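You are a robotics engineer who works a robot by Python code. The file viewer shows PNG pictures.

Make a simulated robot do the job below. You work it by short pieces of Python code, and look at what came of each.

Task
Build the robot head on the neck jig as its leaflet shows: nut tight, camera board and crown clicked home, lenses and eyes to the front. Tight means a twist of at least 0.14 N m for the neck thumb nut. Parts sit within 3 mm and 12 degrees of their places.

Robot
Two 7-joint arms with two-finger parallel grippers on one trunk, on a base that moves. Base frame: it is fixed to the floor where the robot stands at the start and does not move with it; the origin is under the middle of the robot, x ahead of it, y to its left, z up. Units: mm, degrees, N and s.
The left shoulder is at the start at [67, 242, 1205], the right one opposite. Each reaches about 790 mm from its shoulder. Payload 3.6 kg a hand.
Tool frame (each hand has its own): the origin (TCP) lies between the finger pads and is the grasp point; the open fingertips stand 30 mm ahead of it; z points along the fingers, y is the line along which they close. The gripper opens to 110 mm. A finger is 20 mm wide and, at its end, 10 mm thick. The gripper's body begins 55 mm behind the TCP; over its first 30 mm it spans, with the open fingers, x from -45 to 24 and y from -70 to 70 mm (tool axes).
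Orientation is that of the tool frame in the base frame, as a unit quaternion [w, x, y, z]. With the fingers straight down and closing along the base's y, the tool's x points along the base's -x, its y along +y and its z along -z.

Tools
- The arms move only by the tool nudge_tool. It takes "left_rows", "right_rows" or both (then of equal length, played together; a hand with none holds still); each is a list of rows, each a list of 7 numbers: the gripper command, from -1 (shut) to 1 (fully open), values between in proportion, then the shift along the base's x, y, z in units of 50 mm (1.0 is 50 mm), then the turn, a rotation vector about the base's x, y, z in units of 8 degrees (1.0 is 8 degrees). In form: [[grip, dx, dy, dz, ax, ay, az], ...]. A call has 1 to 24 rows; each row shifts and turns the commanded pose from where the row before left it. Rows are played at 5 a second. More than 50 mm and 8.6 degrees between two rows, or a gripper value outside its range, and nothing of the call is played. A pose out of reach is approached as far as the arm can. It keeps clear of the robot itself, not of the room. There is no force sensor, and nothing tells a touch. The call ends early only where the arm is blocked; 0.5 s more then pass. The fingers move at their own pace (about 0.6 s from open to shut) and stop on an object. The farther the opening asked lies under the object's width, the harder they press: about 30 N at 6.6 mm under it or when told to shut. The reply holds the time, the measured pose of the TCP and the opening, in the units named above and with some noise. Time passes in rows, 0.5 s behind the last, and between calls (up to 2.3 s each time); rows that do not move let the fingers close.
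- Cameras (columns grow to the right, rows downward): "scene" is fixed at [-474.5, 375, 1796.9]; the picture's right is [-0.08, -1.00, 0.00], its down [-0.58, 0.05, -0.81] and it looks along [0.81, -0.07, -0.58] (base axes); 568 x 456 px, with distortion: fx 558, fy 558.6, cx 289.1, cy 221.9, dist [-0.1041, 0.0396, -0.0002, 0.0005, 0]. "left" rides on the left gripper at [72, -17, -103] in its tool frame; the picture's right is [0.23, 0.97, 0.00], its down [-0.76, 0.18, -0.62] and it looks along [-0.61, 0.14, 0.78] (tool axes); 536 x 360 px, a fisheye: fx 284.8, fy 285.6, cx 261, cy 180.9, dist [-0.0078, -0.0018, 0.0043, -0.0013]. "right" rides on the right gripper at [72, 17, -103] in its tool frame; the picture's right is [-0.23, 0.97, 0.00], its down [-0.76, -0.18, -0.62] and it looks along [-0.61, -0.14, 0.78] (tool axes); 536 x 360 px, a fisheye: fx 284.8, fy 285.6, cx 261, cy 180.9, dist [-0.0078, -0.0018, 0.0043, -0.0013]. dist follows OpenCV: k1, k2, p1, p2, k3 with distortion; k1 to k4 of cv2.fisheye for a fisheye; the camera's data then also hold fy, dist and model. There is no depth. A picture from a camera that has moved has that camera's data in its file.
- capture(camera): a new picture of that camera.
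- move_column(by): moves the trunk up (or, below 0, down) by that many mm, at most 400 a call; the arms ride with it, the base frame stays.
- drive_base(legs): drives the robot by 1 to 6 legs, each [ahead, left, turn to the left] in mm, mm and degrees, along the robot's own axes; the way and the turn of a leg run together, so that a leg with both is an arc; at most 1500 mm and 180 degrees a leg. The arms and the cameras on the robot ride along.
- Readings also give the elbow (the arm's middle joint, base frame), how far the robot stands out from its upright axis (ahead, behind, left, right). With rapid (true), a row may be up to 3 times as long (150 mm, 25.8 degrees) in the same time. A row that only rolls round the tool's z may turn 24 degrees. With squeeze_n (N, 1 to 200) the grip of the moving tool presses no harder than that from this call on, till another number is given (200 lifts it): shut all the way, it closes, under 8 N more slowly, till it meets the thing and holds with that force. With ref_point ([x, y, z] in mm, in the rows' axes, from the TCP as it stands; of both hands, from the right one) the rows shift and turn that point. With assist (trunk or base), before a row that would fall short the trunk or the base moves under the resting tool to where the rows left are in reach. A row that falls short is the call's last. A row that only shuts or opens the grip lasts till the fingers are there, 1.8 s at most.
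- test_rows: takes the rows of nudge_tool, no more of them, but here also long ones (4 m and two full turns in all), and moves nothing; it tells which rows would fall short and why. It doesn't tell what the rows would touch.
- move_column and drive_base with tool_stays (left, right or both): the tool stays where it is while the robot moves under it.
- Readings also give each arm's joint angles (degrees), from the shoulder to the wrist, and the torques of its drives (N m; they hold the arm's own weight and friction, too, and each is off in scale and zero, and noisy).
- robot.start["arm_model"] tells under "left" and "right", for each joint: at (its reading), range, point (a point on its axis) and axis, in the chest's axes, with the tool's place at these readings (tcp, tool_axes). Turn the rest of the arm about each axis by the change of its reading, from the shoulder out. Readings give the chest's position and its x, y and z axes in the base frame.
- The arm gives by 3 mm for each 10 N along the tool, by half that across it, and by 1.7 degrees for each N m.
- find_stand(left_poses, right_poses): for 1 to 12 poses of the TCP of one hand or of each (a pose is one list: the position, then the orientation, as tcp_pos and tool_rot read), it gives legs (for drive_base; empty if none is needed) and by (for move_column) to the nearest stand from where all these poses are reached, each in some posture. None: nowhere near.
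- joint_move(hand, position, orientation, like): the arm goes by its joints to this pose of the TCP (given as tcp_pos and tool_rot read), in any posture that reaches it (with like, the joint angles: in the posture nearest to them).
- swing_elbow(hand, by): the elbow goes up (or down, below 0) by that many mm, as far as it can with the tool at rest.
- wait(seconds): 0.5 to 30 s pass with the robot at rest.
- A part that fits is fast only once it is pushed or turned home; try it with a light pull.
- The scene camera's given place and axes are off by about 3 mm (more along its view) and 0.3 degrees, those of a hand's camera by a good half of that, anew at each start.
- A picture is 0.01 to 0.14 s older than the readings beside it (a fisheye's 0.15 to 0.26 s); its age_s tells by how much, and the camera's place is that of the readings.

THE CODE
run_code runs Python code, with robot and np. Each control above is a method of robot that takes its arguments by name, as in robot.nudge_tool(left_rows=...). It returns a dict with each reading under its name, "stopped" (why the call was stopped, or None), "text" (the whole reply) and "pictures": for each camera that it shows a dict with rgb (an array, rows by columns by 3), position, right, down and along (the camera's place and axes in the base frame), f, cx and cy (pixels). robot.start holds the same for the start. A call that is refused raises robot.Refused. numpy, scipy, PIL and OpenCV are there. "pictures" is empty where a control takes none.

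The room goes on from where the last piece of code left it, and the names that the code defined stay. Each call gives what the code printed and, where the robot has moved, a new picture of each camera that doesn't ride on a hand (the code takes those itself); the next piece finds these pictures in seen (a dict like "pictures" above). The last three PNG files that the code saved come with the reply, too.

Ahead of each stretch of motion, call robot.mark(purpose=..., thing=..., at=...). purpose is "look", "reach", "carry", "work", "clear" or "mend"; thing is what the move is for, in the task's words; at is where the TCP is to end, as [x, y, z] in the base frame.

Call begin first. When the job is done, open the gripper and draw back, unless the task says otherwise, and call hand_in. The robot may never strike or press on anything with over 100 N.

Request:
begin()

```text
The code runs in /workdir/runs/start0.
t: 0.0
left_tcp_pos: [363.2, 305.0, 1185.5]
left_tool_rot: [0.0, -0.001, 1.0, 0.0]
left_grip_width: 110.2
left_joint angles: [136.5, 67.4, -100.7, 121.0, 163.9, -131.1, 103.2]
left_joint torques: [9.24, -3.14, 4.93, -3.7, 0.05, -0.05, -0.17]
left_elbow: [182.5, 520.3, 1292.2]
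right_tcp_pos: [410.6, -26.4, 1148.9]
right_tool_rot: [0.0, -0.001, 1.0, 0.0]
right_grip_width: 109.6
right_joint angles: [123.4, 17.5, -95.4, 100.8, -99.2, 106.9, -132.2]
right_joint torques: [14.18, 1.54, 7.18, -2.23, 0.05, 0.05, -0.08]
right_elbow: [343.8, -308.9, 1337.1]
trunk travel left (down, up): [-320.0, 443.0]
robot x, y, heading: [1.2, -2.0, -0.1]
stands out: [470.0, 303.0, 587.0, 363.0]
chest position: [46.1, 1.1, 1206.7]
chest axes: [[0.9915, 0.0, -0.1302], [0.0, 1.0, -0.0001], [0.1302, 0.0001, 0.9915]]
at 0 s; pictures: scene
```

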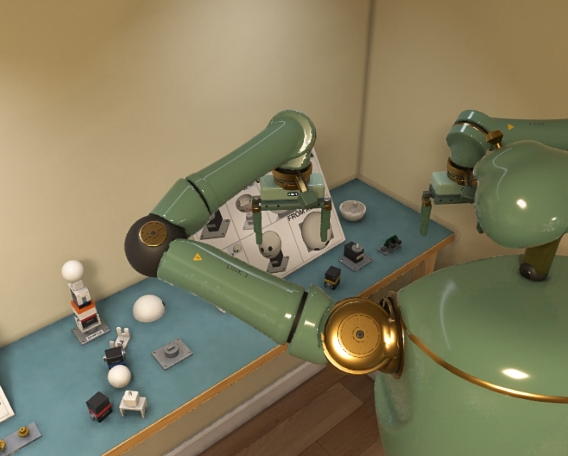

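```python
from PIL import Image
import cv2
def save(p,name,s=2):
    im=Image.fromarray(p['rgb']); im=im.resize((im.width*s,im.height*s),Image.LANCZOS); im.save(name)
P={}
for c in ['scene','left','right']:
    r=robot.capture(camera=c); P[c]=r['pictures'][c]; save(P[c],c+'.png')
    print({k:v for k,v in P[c].items() if k!='rgb'})
print(robot.start['arm_model'])
print(robot.start.keys())
```

```text
{'position': array([-474.5,  375. , 1796.9]), 'right': array([-0.0804, -0.9968,  0.    ]), 'down': array([-0.5777,  0.0466, -0.8149]), 'along': array([ 0.8123, -0.0655, -0.5796]), 'f': 558.0, 'cx': 289.1, 'cy': 221.9, 'fy': 558.6, 'dist': array([-0.1041,  0.0396, -0.0002,  0.0005,  0.    ]), 'model': 'radial', 'age_s': 0.073}
{'position': array([ 288.6,  289.5, 1287.5]), 'right': array([-2.289e-01,  9.735e-01,  2.000e-04]), 'down': array([0.7616, 0.179 , 0.6228]), 'along': array([ 0.6062,  0.1428, -0.7824]), 'f': 284.8, 'cx': 261.0, 'cy': 180.9, 'fy': 285.6, 'dist': array([-0.0078, -0.0018,  0.0043, -0.0013]), 'model': 'fisheye', 'age_s': 0.167}
{'position': array([ 339.3,  -10. , 1253. ]), 'right': array([2.282e-01, 9.736e-01, 1.000e-04]), 'down': array([ 0.7613, -0.1785,  0.6234]), 'along': array([ 0.6069, -0.1421, -0.7819]), 'f': 284.8, 'cx': 261.0, 'cy': 180.9, 'fy': 285.6, 'dist': array([-0.0078, -0.0018,  0.0043, -0.0013]), 'model': 'fisheye', 'age_s': 0.232}
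{'left': {'at': [136.52, 67.4, -100.68, 120.96, 163.86, -131.07, 103.2], 'range': [[-66.0, 170.0], [-23.0, 147.0], [-147.0, 147.0], [2.0, 144.0], [-164.0, 164.0], [-164.0, 164.0], [-172.0, 172.0]], 'point': [[19.4, 173.5, 0.2], [19.4, 241.5, 0.2], [44.1, 327.9, 26.4], [124.0, 518.5, 102.8], [189.4, 462.3, 146.5], [290.1, 305.9, 207.5], [297.3, 305.9, 153.0]], 'axis': [[0.0, -1.0, -0.0001], [-0.7259, -0.0001, 0.6878], [-0.2643, -0.9232, -0.2792], [0.5957, 0.0714, -0.8001], [-0.5144, 0.7989, -0.3117], [-0.9012, 0.1965, 0.3862], [-0.1302, -0.0004, 0.9915]], 'slides': [False, False, False, False, False, False, False], 'tcp': [314.8, 306.0, 19.2], 'tool_axes': [[-0.9915, -0.0013, -0.1302], [-0.0013, 1.0, 0.0002], [0.1302, 0.0004, -0.9915]]}, 'right': {'at': [123.45, 17.45, -95.35, 100.82, -99.19, 106.89, -132.22], 'range': [[-66.0, 170.0], [-23.0, 147.0], [-147.0, 147.0], [2.0, 144.0], [-164.0, 164.0], [-164.0, 164.0], [-172.0, 172.0]], 'point': [[19.4, -173.9, 0.2], [19.4, -241.9, 0.2], [93.9, -270.0, 49.4], [276.4, -307.8, 166.9], [314.3, -220.0, 181.2], [342.9, -26.3, 178.6], [350.0, -26.3, 124.1]], 'axis': [[0.0, -1.0, -0.0001], [0.5516, 0.0001, -0.8341], [0.7957, -0.3, 0.5262], [-0.5258, 0.0889, 0.8459], [0.1458, 0.9892, -0.0133], [-0.5707, 0.582, -0.5793], [0.1302, 0.0001, -0.9915]], 'slides': [False, False, False, False, False, False, False], 'tcp': [367.6, -26.2, -9.8], 'tool_axes': [[-0.9915, 0.0, -0.1302], [0.0, 1.0, 0.0001], [0.1302, 0.0001, -0.9915]]}}
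dict_keys(['stopped', 'text', 't', 'left_tcp_pos', 'left_tool_rot', 'left_grip_width', 'left_joint angles', 'left_joint torques', 'left_elbow', 'right_tcp_pos', 'right_tool_rot', 'right_grip_width', 'right_joint angles', 'right_joint torques', 'right_elbow', 'trunk travel left (down, up)', 'robot x, y, heading', 'stands out', 'chest position', 'chest axes', 'pictures', 'arm_model'])
at 0 s; pictures: scene.png, left.png, right.png
```

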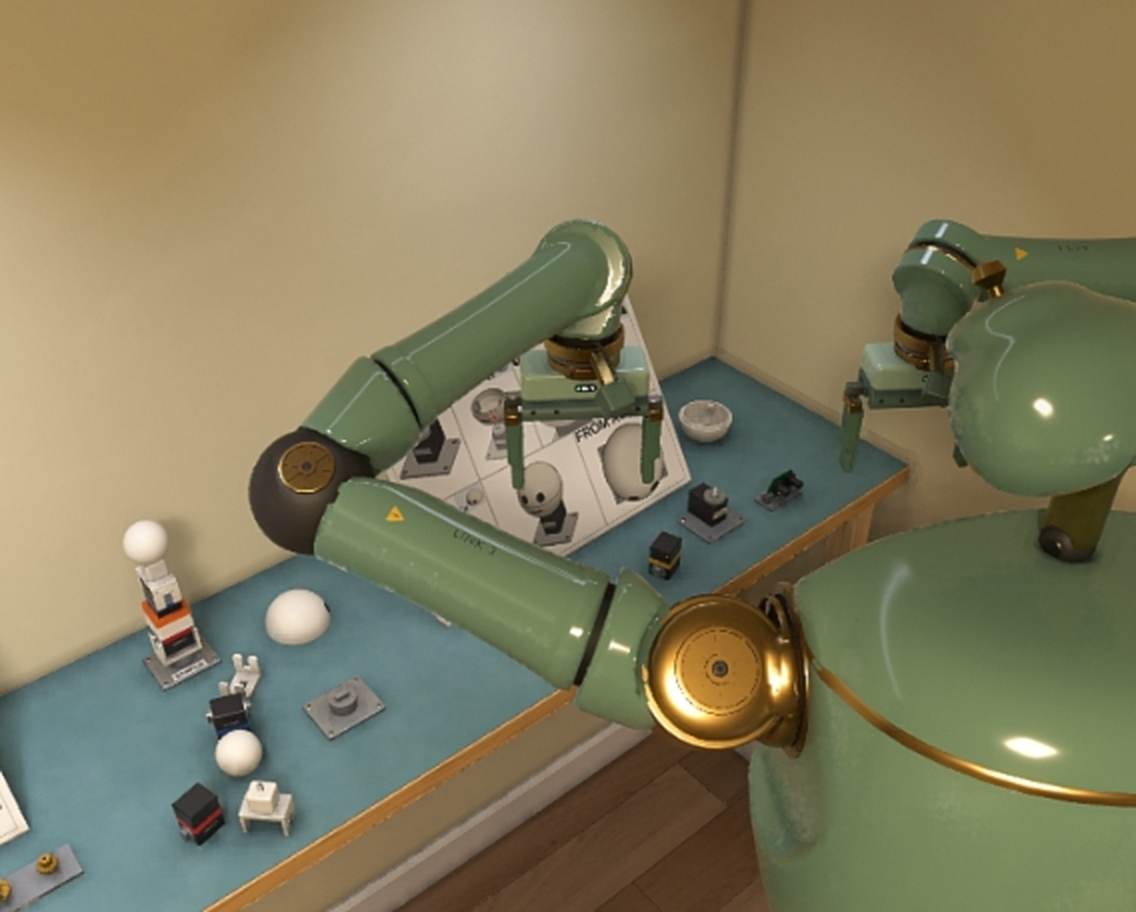

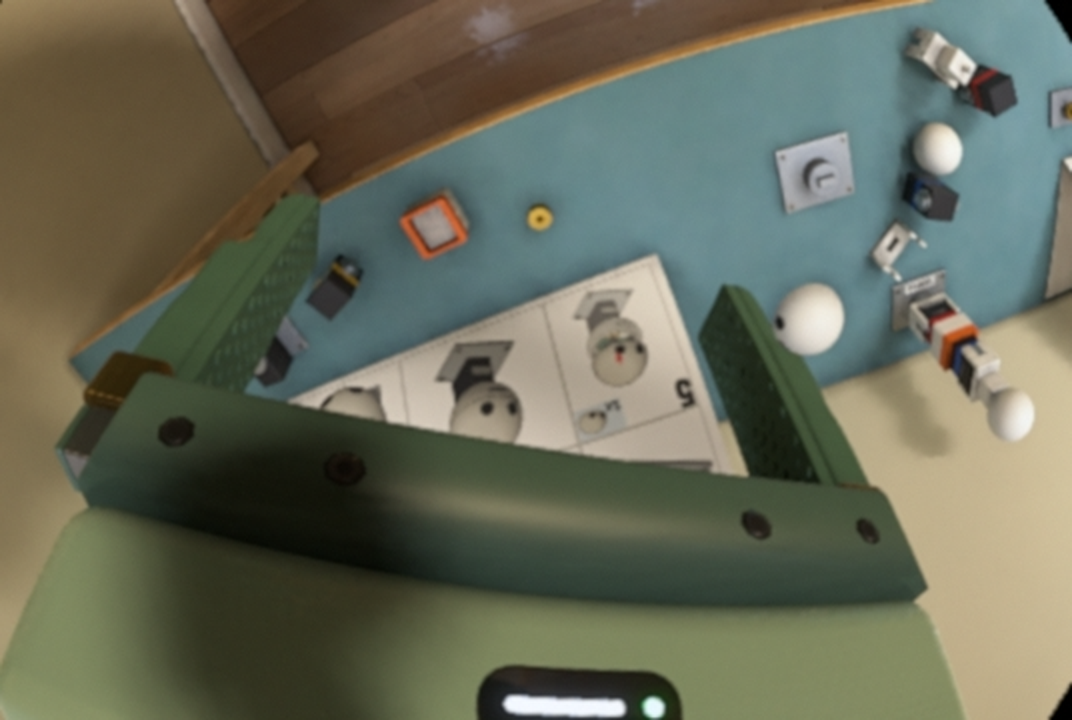

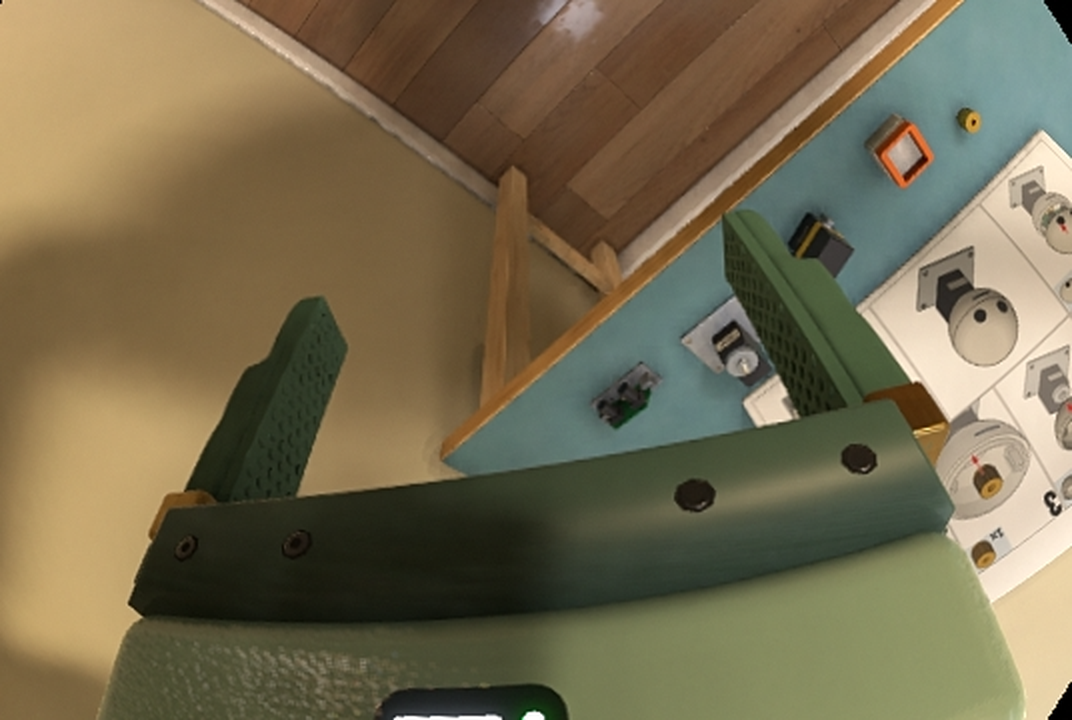

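```python
from scipy.spatial.transform import Rotation as Rot
def camR(p):
    R=np.array([p['right'],p['down'],p['along']],float).T
    U,_,Vt=np.linalg.svd(R); return U@Vt
def Kof(p): return np.array([[p['f'],0,p['cx']],[0,p.get('fy',p['f']),p['cy']],[0,0,1.]])
def ray(p,uv):
    uv=np.array(uv,float).reshape(-1,1,2)
    if p['model']=='fisheye':
        x=(uv[:,0,0]-p['cx'])/p['f']; y=(uv[:,0,1]-p['cy'])/p['fy']
        td=np.hypot(x,y); t=td.copy(); k=p['dist']
        for _ in range(10):
            t=td/(1+k[0]*t**2+k[1]*t**4+k[2]*t**6+k[3]*t**8)
        s=np.sin(t)/np.maximum(td,1e-9)
        d=np.c_[x*s,y*s,np.cos(t)]
    else:
        n=cv2.undistortPoints(uv,Kof(p),np.array(p['dist'],float))[:,0]
        d=np.c_[n,np.ones(len(n))]
    d=d@camR(p).T
    return d/np.linalg.norm(d,axis=1)[:,None]
def proj(p,X):
    X=np.array(X,float).reshape(-1,3)
    c=(X-p['position'])@camR(p)
    if p['model']=='fisheye':
        r=np.hypot(c[:,0],c[:,1]); t=np.arctan2(r,c[:,2]); k=p['dist']
        td=t*(1+k[0]*t**2+k[1]*t**4+k[2]*t**6+k[3]*t**8)
        s=td/np.maximum(r,1e-9)
        return np.c_[p['cx']+p['f']*c[:,0]*s,p['cy']+p['fy']*c[:,1]*s]
    x=c[:,0]/c[:,2]; y=c[:,1]/c[:,2]; r2=x*x+y*y; k=p['dist']
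    g=1+k[0]*r2+k[1]*r2**2+k[4]*r2**3
    xd=x*g+2*k[2]*x*y+k[3]*(r2+2*x*x); yd=y*g+k[2]*(r2+2*y*y)+2*k[3]*x*y
    return np.c_[p['cx']+p['f']*xd,p['cy']+p['fy']*yd]
def onz(p,uv,z):
    d=ray(p,uv); o=p['position']
    return o+d*((z-o[2])/d[:,2])[:,None]
def tri(obs):
    A=np.zeros((3,3)); b=np.zeros(3)
    for p,uv in obs:
        d=ray(p,uv)[0]; M=np.eye(3)-np.outer(d,d); A+=M; b+=M@p['position']
    X=np.linalg.solve(A,b)
    return X,[np.round(proj(p,X)[0]-np.array(uv),1) for p,uv in obs]
def crop(p,box,s,name,grid=10,rot=False):
    x0,y0,x1,y1=box
    im=cv2.resize(p['rgb'][y0:y1,x0:x1],None,fx=s,fy=s,interpolation=cv2.INTER_CUBIC)
    im=np.ascontiguousarray(im)
    if grid:
        for x in range((x0//grid+1)*grid,x1,grid):
            X=int((x-x0+.5)*s); cv2.line(im,(X,0),(X,6),(255,255,0),1); cv2.putText(im,str(x),(X-12,18),0,.35,(255,255,0),1)
        for y in range((y0//grid+1)*grid,y1,grid):
            Y=int((y-y0+.5)*s); cv2.line(im,(0,Y),(6,Y),(255,255,0),1); cv2.putText(im,str(y),(8,Y+4),0,.35,(255,255,0),1)
    if rot: im=im[::-1,::-1]
    Image.fromarray(im).save(name)
def planeview(p,o,ex,ey,W,H,res,name=None):
    # image x along ex, image y along ey, mm per px res
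    u,v=np.meshgrid(np.arange(int(W/res))*res,np.arange(int(H/res))*res)
    X=np.array(o,float)+u[...,None]*np.array(ex,float)+v[...,None]*np.array(ey,float)
    uv=proj(p,X.reshape(-1,3)).reshape(u.shape+(2,)).astype(np.float32)
    im=cv2.remap(p['rgb'],uv[...,0],uv[...,1],cv2.INTER_CUBIC)
    if name: Image.fromarray(im).save(name)
    return im
P0=dict(P)
crop(P['scene'],(180,130,420,310),5,'a.png',20)
crop(P['right'],(280,40,536,300),4,'b.png',20)
print(tri([(P['left'],(269.5,108.5)),(P['right'],(485,60.5))]))
print(tri([(P['scene'],(454,233)),(P['right'],(221,225)),(P['left'],(35,178))]))
print(tri([(P['scene'],(149,309)),(P['left'],(405,159))]))
print(tri([(P['scene'],(72.5,270)),(P['left'],(505,207))]))
print(tri([(P['left'],(328,127)),(P['right'],(521,65))]))
```

```text
(array([476.58626943, 347.75337166, 855.07603934]), [array([-0.3,  2.2]), array([-0.5, -2.1])])
(array([ 760.02092365, -197.81587455,  842.35446698]), [array([-1.1,  2.1]), array([-0.4,  1.5]), array([-1. ,  0.8])])
(array([499.74847716, 629.78253415, 865.20232266]), [array([0.4, 0.6]), array([0.4, 0.8])])
(array([ 446.86058888,  760.49771166, 1036.44260552]), [array([0.5, 1.6]), array([0.4, 2. ])])
(array([487.9354797 , 457.26290134, 849.72739071]), [array([-0.3,  2.3]), array([-0.5, -2.1])])
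at 0 s; pictures: a.png, b.png
```

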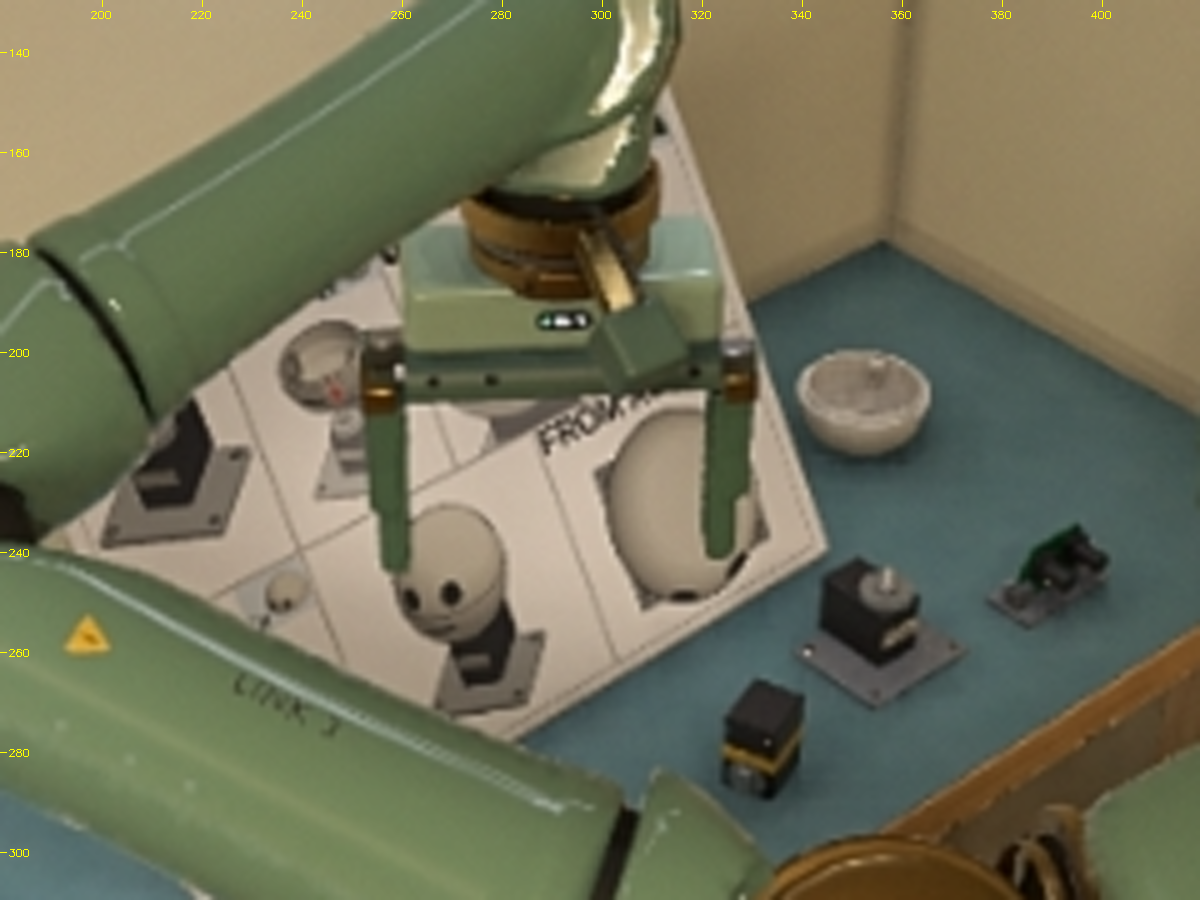

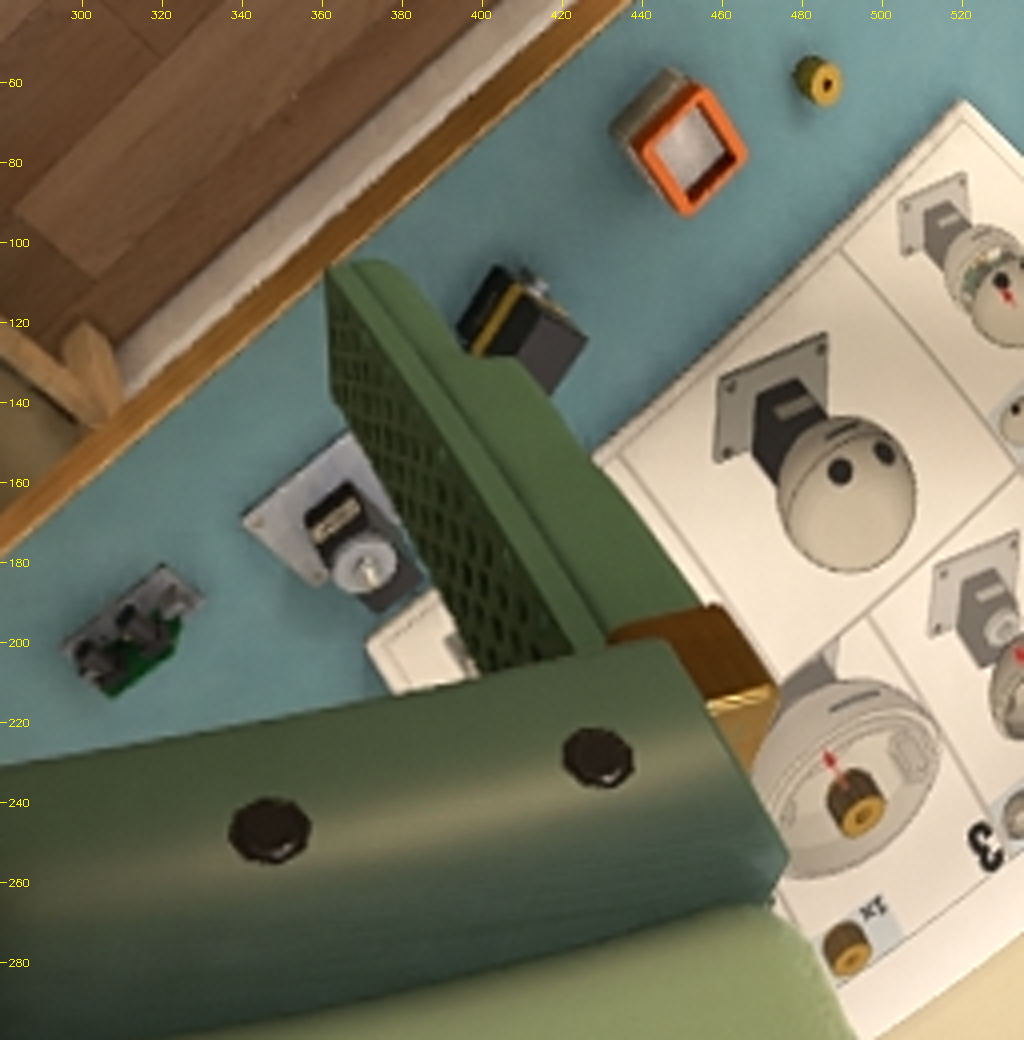

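```python
def topview(p,z,x0,x1,y0,y1,res,name=None,grid=100):
    # up = +x, left = +y
    im=planeview(p,(x1,y1,z),(0,-1,0),(-1,0,0),y1-y0,x1-x0,res).copy()
    if grid:
        for x in range(int(np.ceil(x0/grid))*grid,int(x1),grid):
            v=int((x1-x)/res); cv2.line(im,(0,v),(8,v),(255,255,0),1); cv2.putText(im,str(x),(10,v+4),0,.4,(255,255,0),1)
            for y in range(int(np.ceil(y0/grid))*grid,int(y1),grid):
                u=int((y1-y)/res); cv2.circle(im,(u,v),1,(255,255,0),-1)
        for y in range(int(np.ceil(y0/grid))*grid,int(y1),grid):
            u=int((y1-y)/res); cv2.line(im,(u,0),(u,8),(255,255,0),1); cv2.putText(im,str(y),(u-12,20),0,.4,(255,255,0),1)
    if name: Image.fromarray(im).save(name)
    return im
topview(P['scene'],840,100,1100,-300,1000,1.1,'a.png')
topview(P['left'],840,100,1100,-300,1000,1.1,'b.png')
topview(P['right'],840,100,1100,-300,1000,1.1,'c.png');
```

```text
at 0 s; pictures: a.png, b.png, c.png
```

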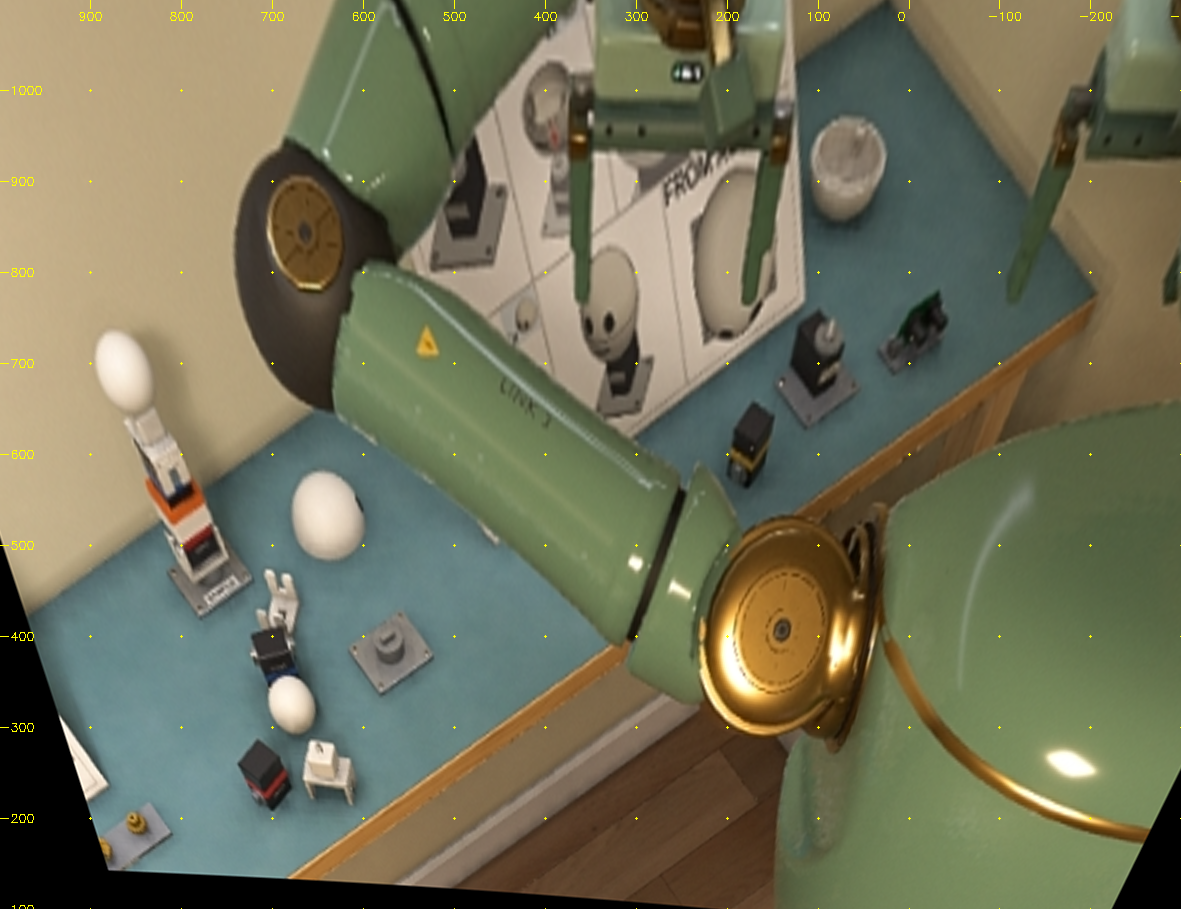

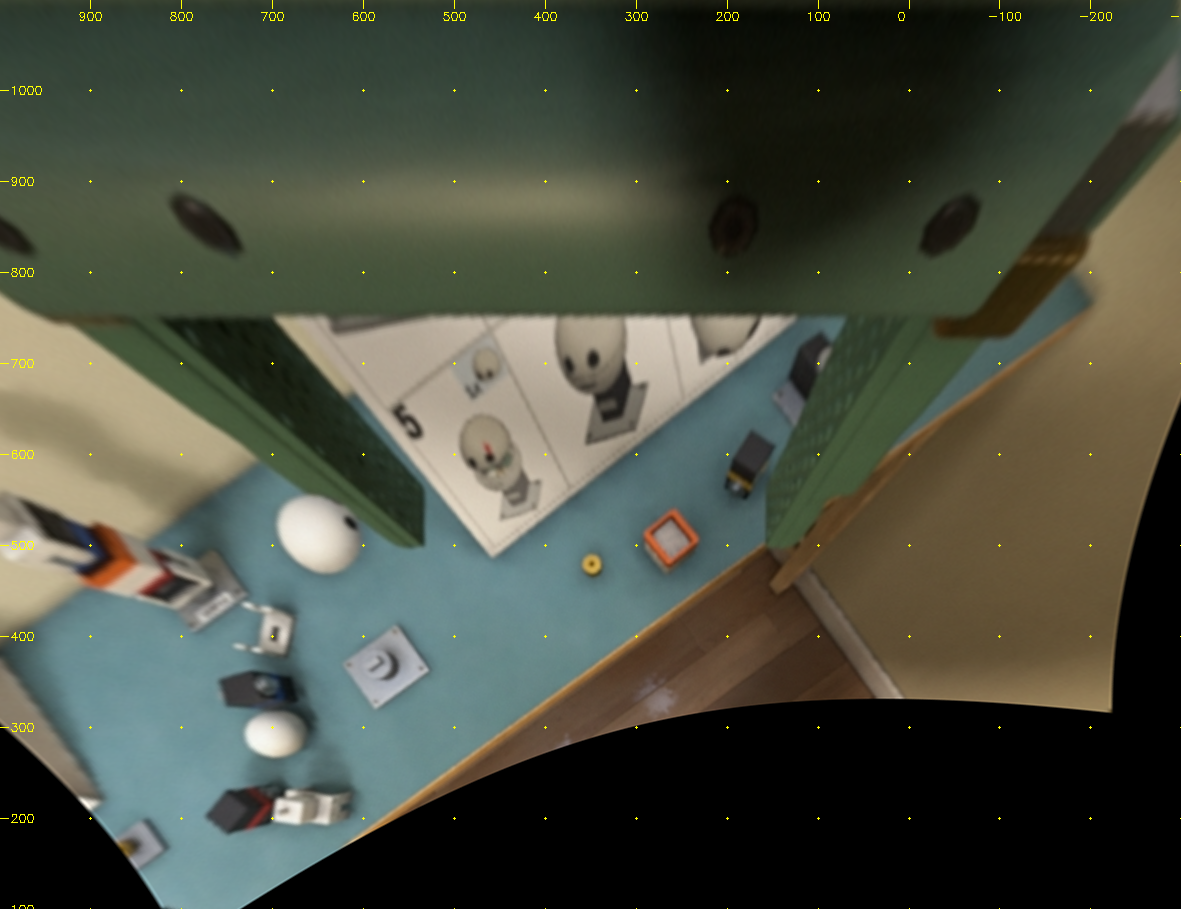

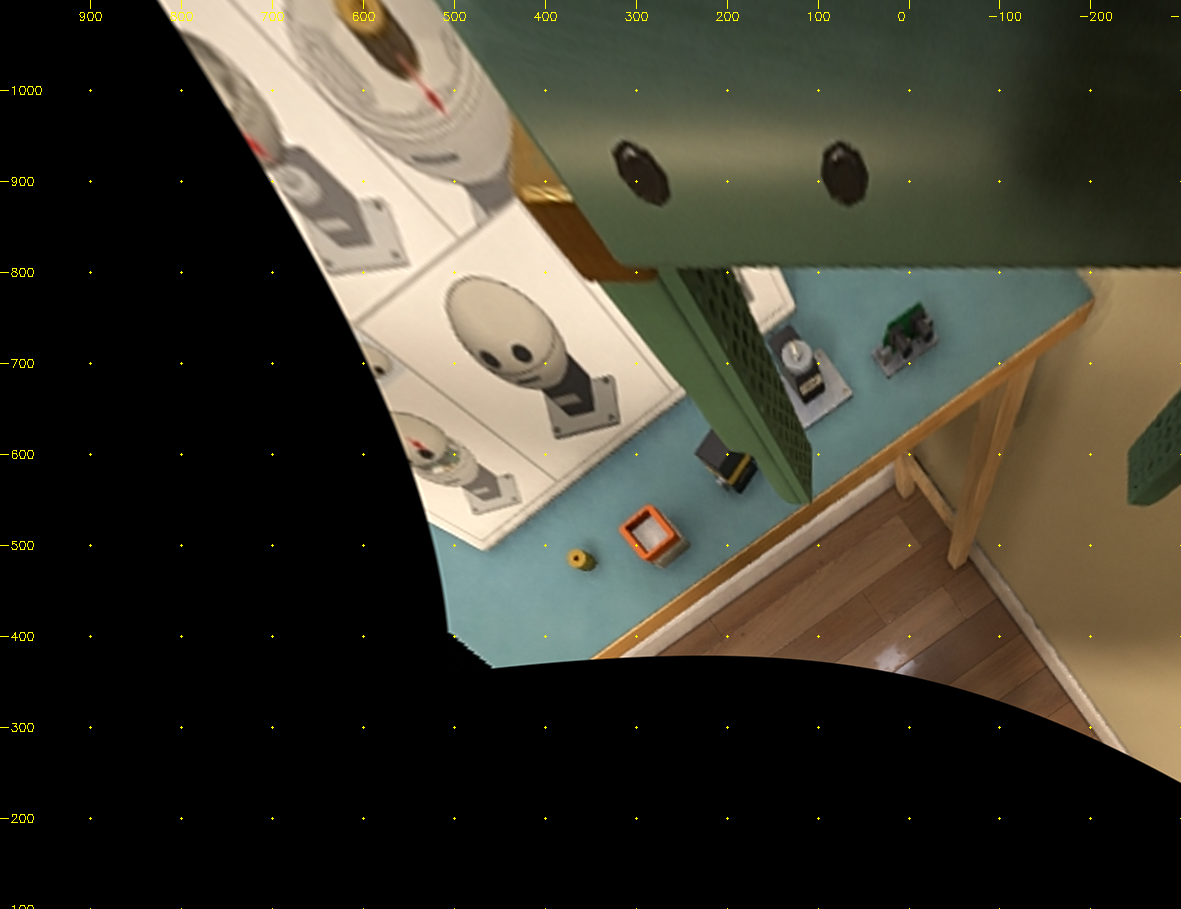

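```python
BR,e=tri([(P['scene'],(345,239.5)),(P['right'],(371,201))]);print(BR,e)
BL=np.array([487.9,457.3,849.7])
# features on leaflet: eyes in final picture
for s,l,r in [((270,248),(243.5,204),(489.5,157)),((261.5,249.5),(254,205),(500.5,152.5)),((267,270.5),(228,171.5),(486,123)),((240,239),(289,222),(535,157))]:
    print(tri([(P['scene'],s),(P['left'],l),(P['right'],r)]))
crop(P['left'],(130,90,400,250),4,'a.png',20,rot=True)
crop(P['right'],(420,50,536,320),4,'b.png',20,rot=True)
crop(P['scene'],(40,240,220,440),5,'c.png',20)
```

```text
[746.90685743 120.23213861 856.51039946] [array([-0. , -0.1]), array([-0. , -0.1])]
(array([631.21693415, 335.43859924, 926.11242548]), [array([-0.5,  1.3]), array([-1.8,  2.1]), array([ 0.5, -0.7])])
(array([621.37355403, 355.21675946, 932.19070969]), [array([0.2, 0.7]), array([-0.1,  1.5]), array([ 0.1, -0.5])])
(array([575.24625389, 323.51804135, 905.761767  ]), [array([ 8.7, -0.9]), array([13.6,  1.4]), array([-0.9,  0.7])])
(array([607.7802224 , 408.14335667, 976.51279003]), [array([-0.4,  1.4]), array([-1.7,  2.9]), array([ 0.4, -1.1])])
at 0 s; pictures: a.png, b.png, c.png
```

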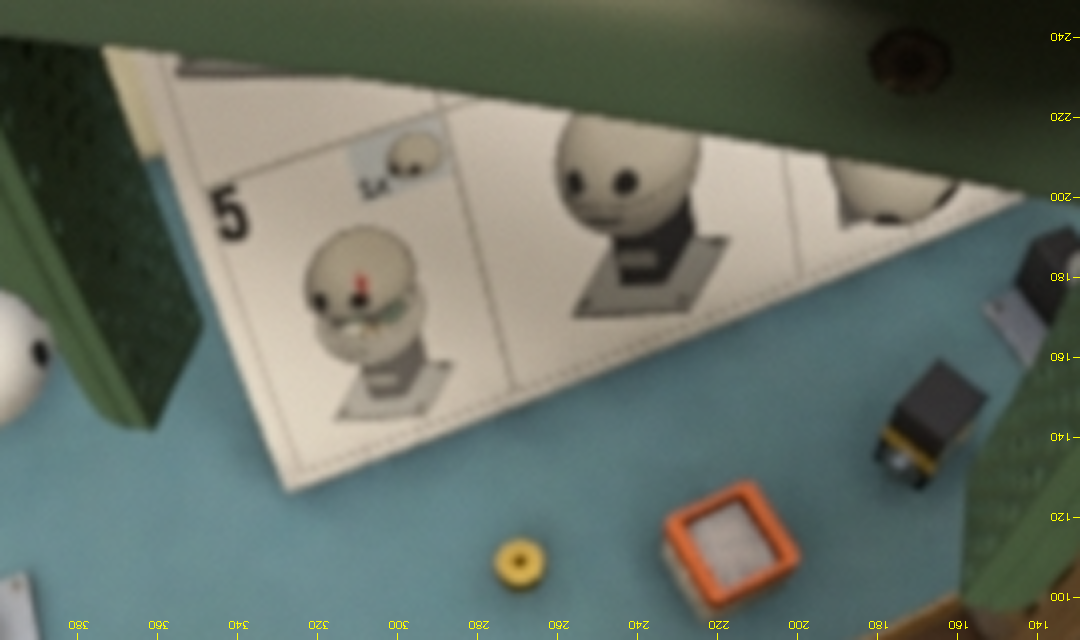

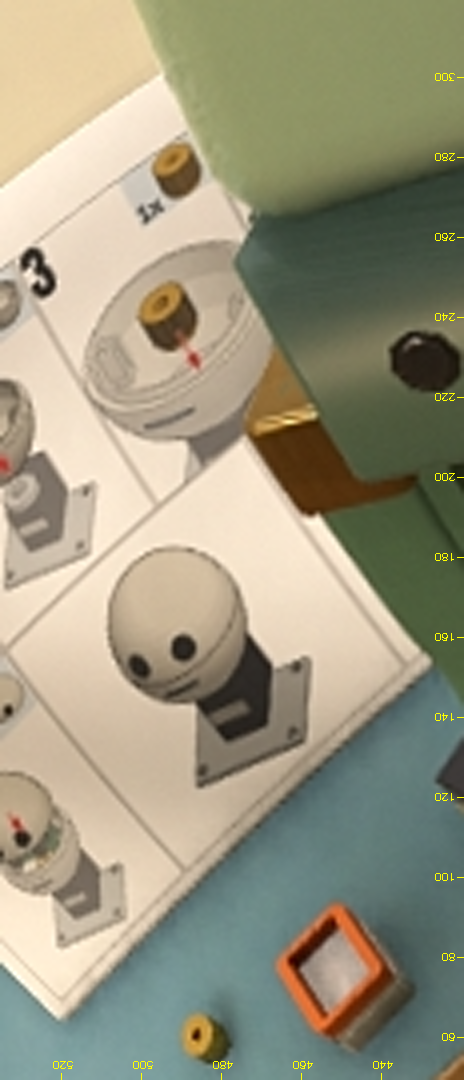

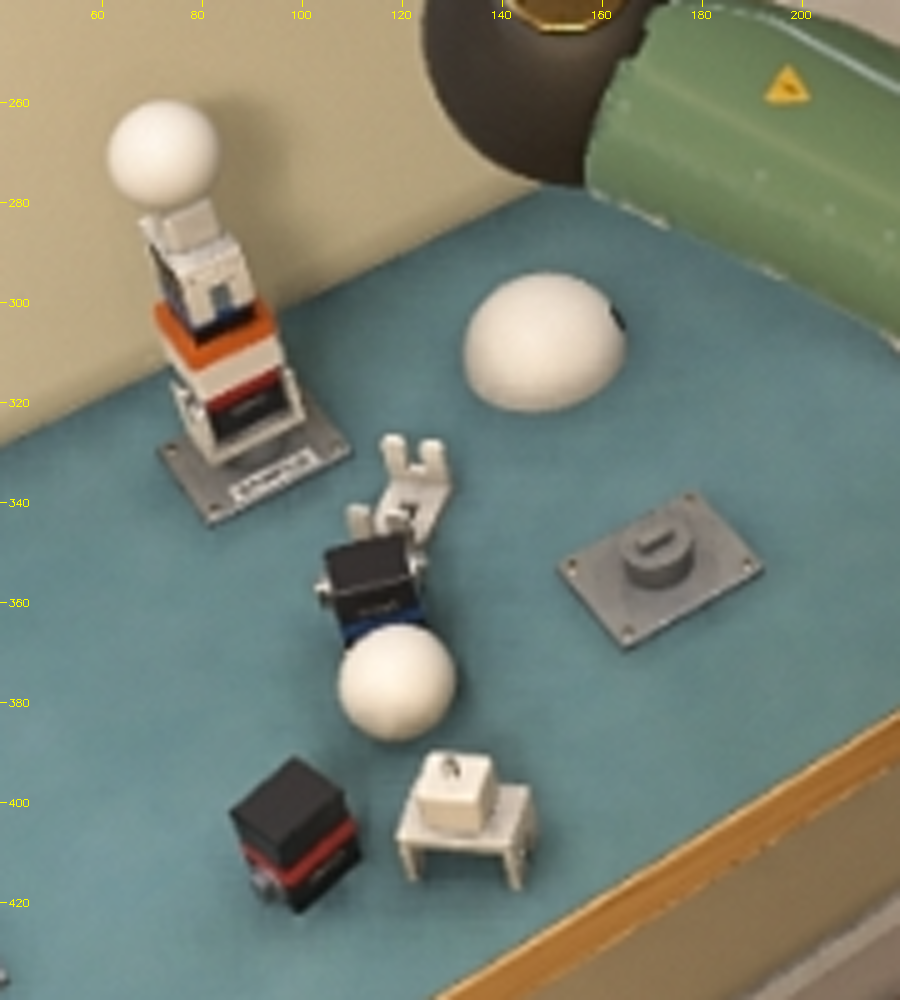

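```python
TH=np.radians(35.8)
A_=np.array([np.cos(TH),np.sin(TH),0]);L_=np.array([-np.sin(TH),np.cos(TH),0]);Z_=np.array([0,0,1.])
def T2B(a,l,z): return a*A_+l*L_+z*Z_
def B2T(X): X=np.array(X,float); return np.stack([X@A_,X@L_,X@Z_],-1)
R0=np.array([[-1,0,0],[0,1,0],[0,0,-1.]])
def Rdown(yaw,pitch=0):
    # yaw (deg, base frame); pitch>0: fingers point forward
    return Rot.from_euler('z',yaw,degrees=True).as_matrix()@Rot.from_euler('y',-pitch,degrees=True).as_matrix()@R0
def quat(R):
    q=Rot.from_matrix(R).as_quat(); return [float(q[3]),float(q[0]),float(q[1]),float(q[2])]
def q2R(q): return Rot.from_quat([q[1],q[2],q[3],q[0]]).as_matrix()
def pose(p,R): return [float(v) for v in p]+quat(R)
Rd=Rdown(35.8)
rp=[pose(T2B(759,-461,880),Rd),pose(T2B(759,-461,960),Rd),pose(T2B(612,-314,930),Rd),pose(T2B(584,-421,880),Rd),pose(T2B(591,3,870),Rd)]
lp=[pose(T2B(774,218,865),Rd),pose(T2B(612,-314,960),Rd)]
for kw in [dict(right_poses=rp),dict(right_poses=rp,left_poses=lp),dict(right_poses=rp+lp[:1])]:
    r=robot.find_stand(**kw); print(r['text'])
r=robot.test_rows(right_rows=[[1,2,0,-2,0,0,0]]); print(r)
```

```text
legs: [[225.0, 75.0, 0.0], [0.0, 0.0, 30.0]]
by: -100.0
legs: [[300.0, 75.0, 0.0], [0.0, 0.0, 30.0]]
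by: 0.0
legs: [[150.0, 150.0, 0.0], [0.0, 0.0, 60.0]]
by: -100.0
{'stopped': None, 'text': 'every row is in reach', 'every row is in reach': '', 'pictures': {}}
at 0 s; pictures: scene
```

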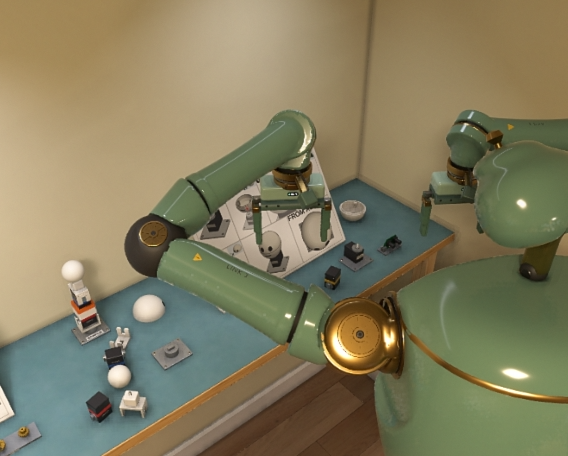

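```python
S={}
def upd(r):
    for k,v in r.items():
        if k not in('pictures','text'): S[k]=v
    return r
def show(r=None,hands=('left','right')):
    if r is not None and r.get('stopped'): print('STOPPED',r['stopped'])
    for h in hands:
        R=q2R(S[h+'_tool_rot']); 
        print(h,'T',np.round(B2T(S[h+'_tcp_pos']),1),'rot',np.round(Rot.from_matrix(Rdown(35.8)@np.eye(3)).inv().as_matrix().T.dot(np.zeros(3))+Rot.from_matrix(R@Rdown(35.8).T).as_rotvec(degrees=True)@np.array([A_,L_,Z_]).T,1),'w',S[h+'_grip_width'],'elbowT',np.round(B2T(S[h+'_elbow'])),'q',S[h+'_joint angles'],'tau',S[h+'_joint torques'])
    print('t',S['t'],'base',S['robot x, y, heading'],'chestT',np.round(B2T(S['chest position'])))
PIC={}
def cap(c,key,s=2,sv=True):
    r=upd(robot.capture(camera=c)); p=r['pictures'][c]
    if c!='scene' and c+'_tcp_pos' in S:
        p['tcp']=np.array(S[c+'_tcp_pos']); p['R']=q2R(S[c+'_tool_rot'])
    PIC[key]=p
    if sv:
        im=Image.fromarray(p['rgb'] if c=='scene' else p['rgb'][::-1,::-1]); im.resize((im.width*s,im.height*s),Image.LANCZOS).save(key+'.png')
    return p
robot.mark(purpose='reach',thing='chin shell (stand at the table)',at=[float(v) for v in T2B(636,5,1149)])
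r=upd(robot.drive_base(legs=[[215,81,38]])); print(r['text']); show(r)
cap('left','L1');cap('right','R1');
```

```text
t: 3.2
left_tcp_pos: [275.9, 606.2, 1184.3]
left_tool_rot: [0.0, -0.323, 0.946, 0.0]
left_grip_width: 110.2
left_joint angles: [136.4, 67.4, -100.7, 120.9, 163.8, -131.0, 103.1]
left_joint torques: [9.09, -3.59, 5.0, -3.29, 0.0, -0.07, -0.13]
left_elbow: [6.5, 665.3, 1294.2]
right_tcp_pos: [517.7, 374.2, 1149.5]
right_tool_rot: [0.0, -0.322, 0.947, 0.0]
right_grip_width: 109.6
right_joint angles: [123.4, 17.4, -95.4, 100.8, -99.2, 106.9, -132.3]
right_joint torques: [13.79, 2.05, 7.5, -1.84, -0.02, -0.1, -0.03]
right_elbow: [632.6, 111.5, 1336.1]
trunk travel left (down, up): [-320.0, 443.0]
robot x, y, heading: [175.9, 141.6, 37.5]
stands out: [470.0, 327.0, 587.0, 363.0]
chest position: [214.1, 172.3, 1207.1]
chest axes: [[0.7854, 0.6053, -0.1299], [-0.6104, 0.7921, 0.0004], [0.1031, 0.079, 0.9915]]
left T [ 578.4  330.3 1184.3] rot [0.  0.  1.9] w 110.2 elbowT [ 394.  536. 1294.] q [136.4, 67.4, -100.7, 120.9, 163.8, -131.0, 103.1] tau [9.09, -3.59, 5.0, -3.29, 0.0, -0.07, -0.13]
right T [6.3880e+02 7.0000e-01 1.1495e+03] rot [0.  0.  1.8] w 109.6 elbowT [ 578. -280. 1336.] q [123.4, 17.4, -95.4, 100.8, -99.2, 106.9, -132.3] tau [13.79, 2.05, 7.5, -1.84, -0.02, -0.1, -0.03]
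t 3.2 base [175.9, 141.6, 37.5] chestT [ 274.   15. 1207.]
at 3 s; pictures: scene, L1.png, R1.png
```

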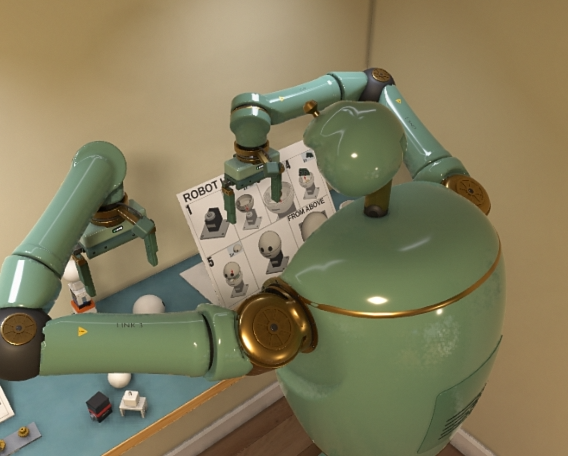

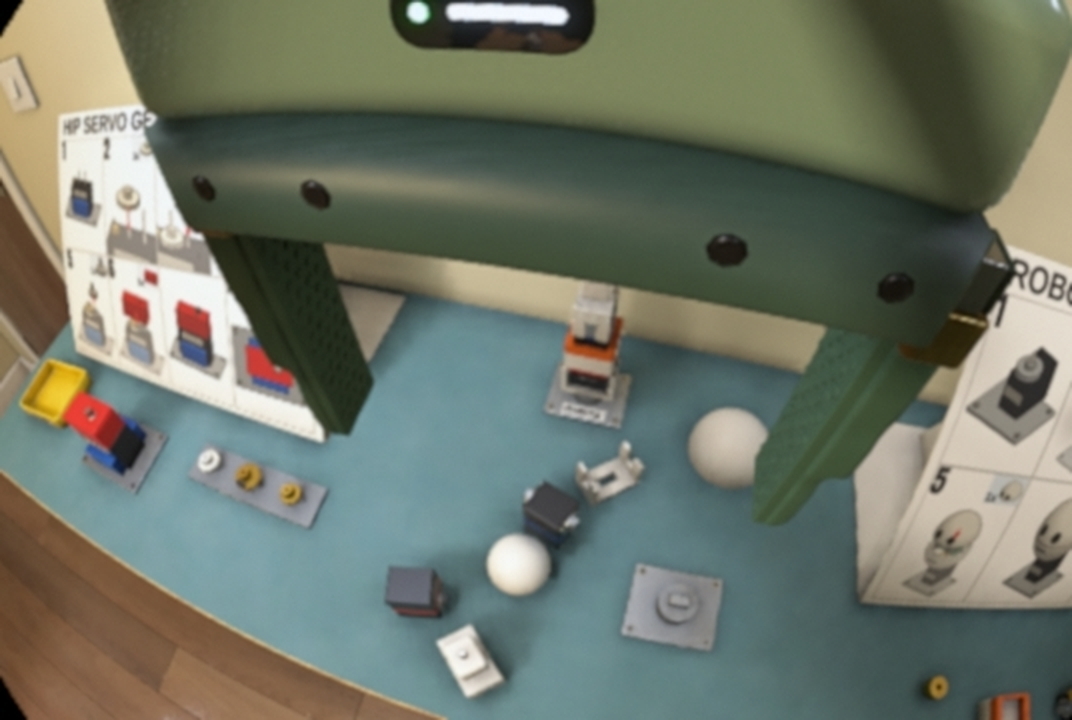

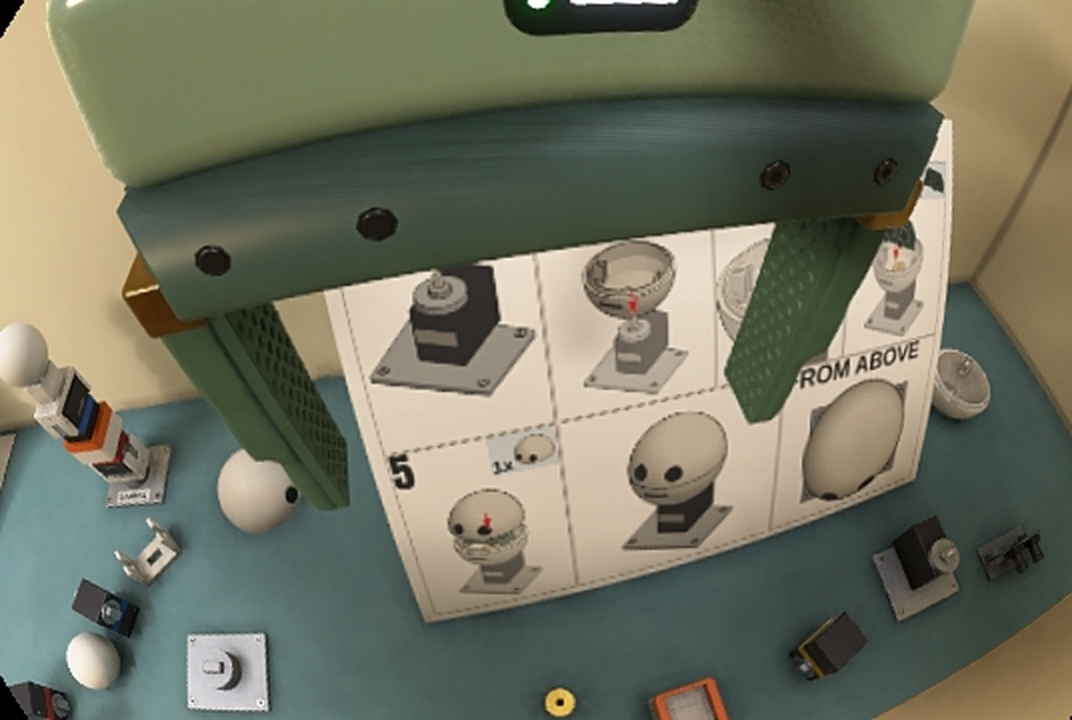

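```python
np.set_printoptions(suppress=True,precision=2,linewidth=160)
cap('scene','S1',sv=False)
def fl(u,v,s=2): return (535-((u+.5)/s-.5),359-((v+.5)/s-.5))
R1=PIC['R1'];S1=PIC['S1']
X,e=tri([(R1,fl(427,622)),(P0['left'],(328,127)),(P0['right'],(521,65))]);print(B2T(X),e);BL=X
X,e=tri([(R1,fl(916,478)),(P0['scene'],(345,239.5)),(P0['right'],(371,201))]);print(B2T(X),e);BR=X
X,e=tri([(R1,fl(952,120)),(S1,(312,138))]);print(B2T(X),e);TR=X
X,e=tri([(R1,fl(673,473)),(P0['scene'],(270,248)),(P0['right'],(489.5,157))]);print(B2T(X),e);EY=X
X,e=tri([(R1,fl(560,702)),(P0['left'],(269.5,108.5)),(P0['right'],(485,60.5))]);print('nut',B2T(X),e)
ex=(BR-BL)/np.linalg.norm(BR-BL); up=TR-BR; up-=ex*(up@ex); H=np.linalg.norm(up); up/=H; W=np.linalg.norm(BR-BL); print(W,H,B2T(up))
LF=(BL+up*(H+5)-ex*5,ex,-up,W+10,H+10)
planeview(R1,*LF,0.35,'a.png');planeview(S1,*LF,0.35,'b.png');planeview(P0['right'],*LF,0.35,'c.png');
```

```text
[661.29  83.65 851.81] [array([1.4, 0.1]), array([-1.4,  2.3]), array([-0.5, -2. ])]
[ 676.25 -339.62  856.65] [array([ 0.2, -0.2]), array([ 0. , -0.2]), array([-0.1,  0.1])]
[ 835.55 -349.   1108.35] [array([-0.9, -2.3]), array([-0.9, -1. ])]
[708.99 -98.61 927.26] [array([-1.1,  0.1]), array([-0.3,  0.6]), array([0.4, 0.4])]
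nut [588.88   2.34 856.61] [array([1., 0.]), array([-1. ,  2.2]), array([-0.5, -2. ])]
423.5604992924713 297.48683615648304 [0.53 0.03 0.85]
at 3 s; pictures: a.png, b.png, c.png
```

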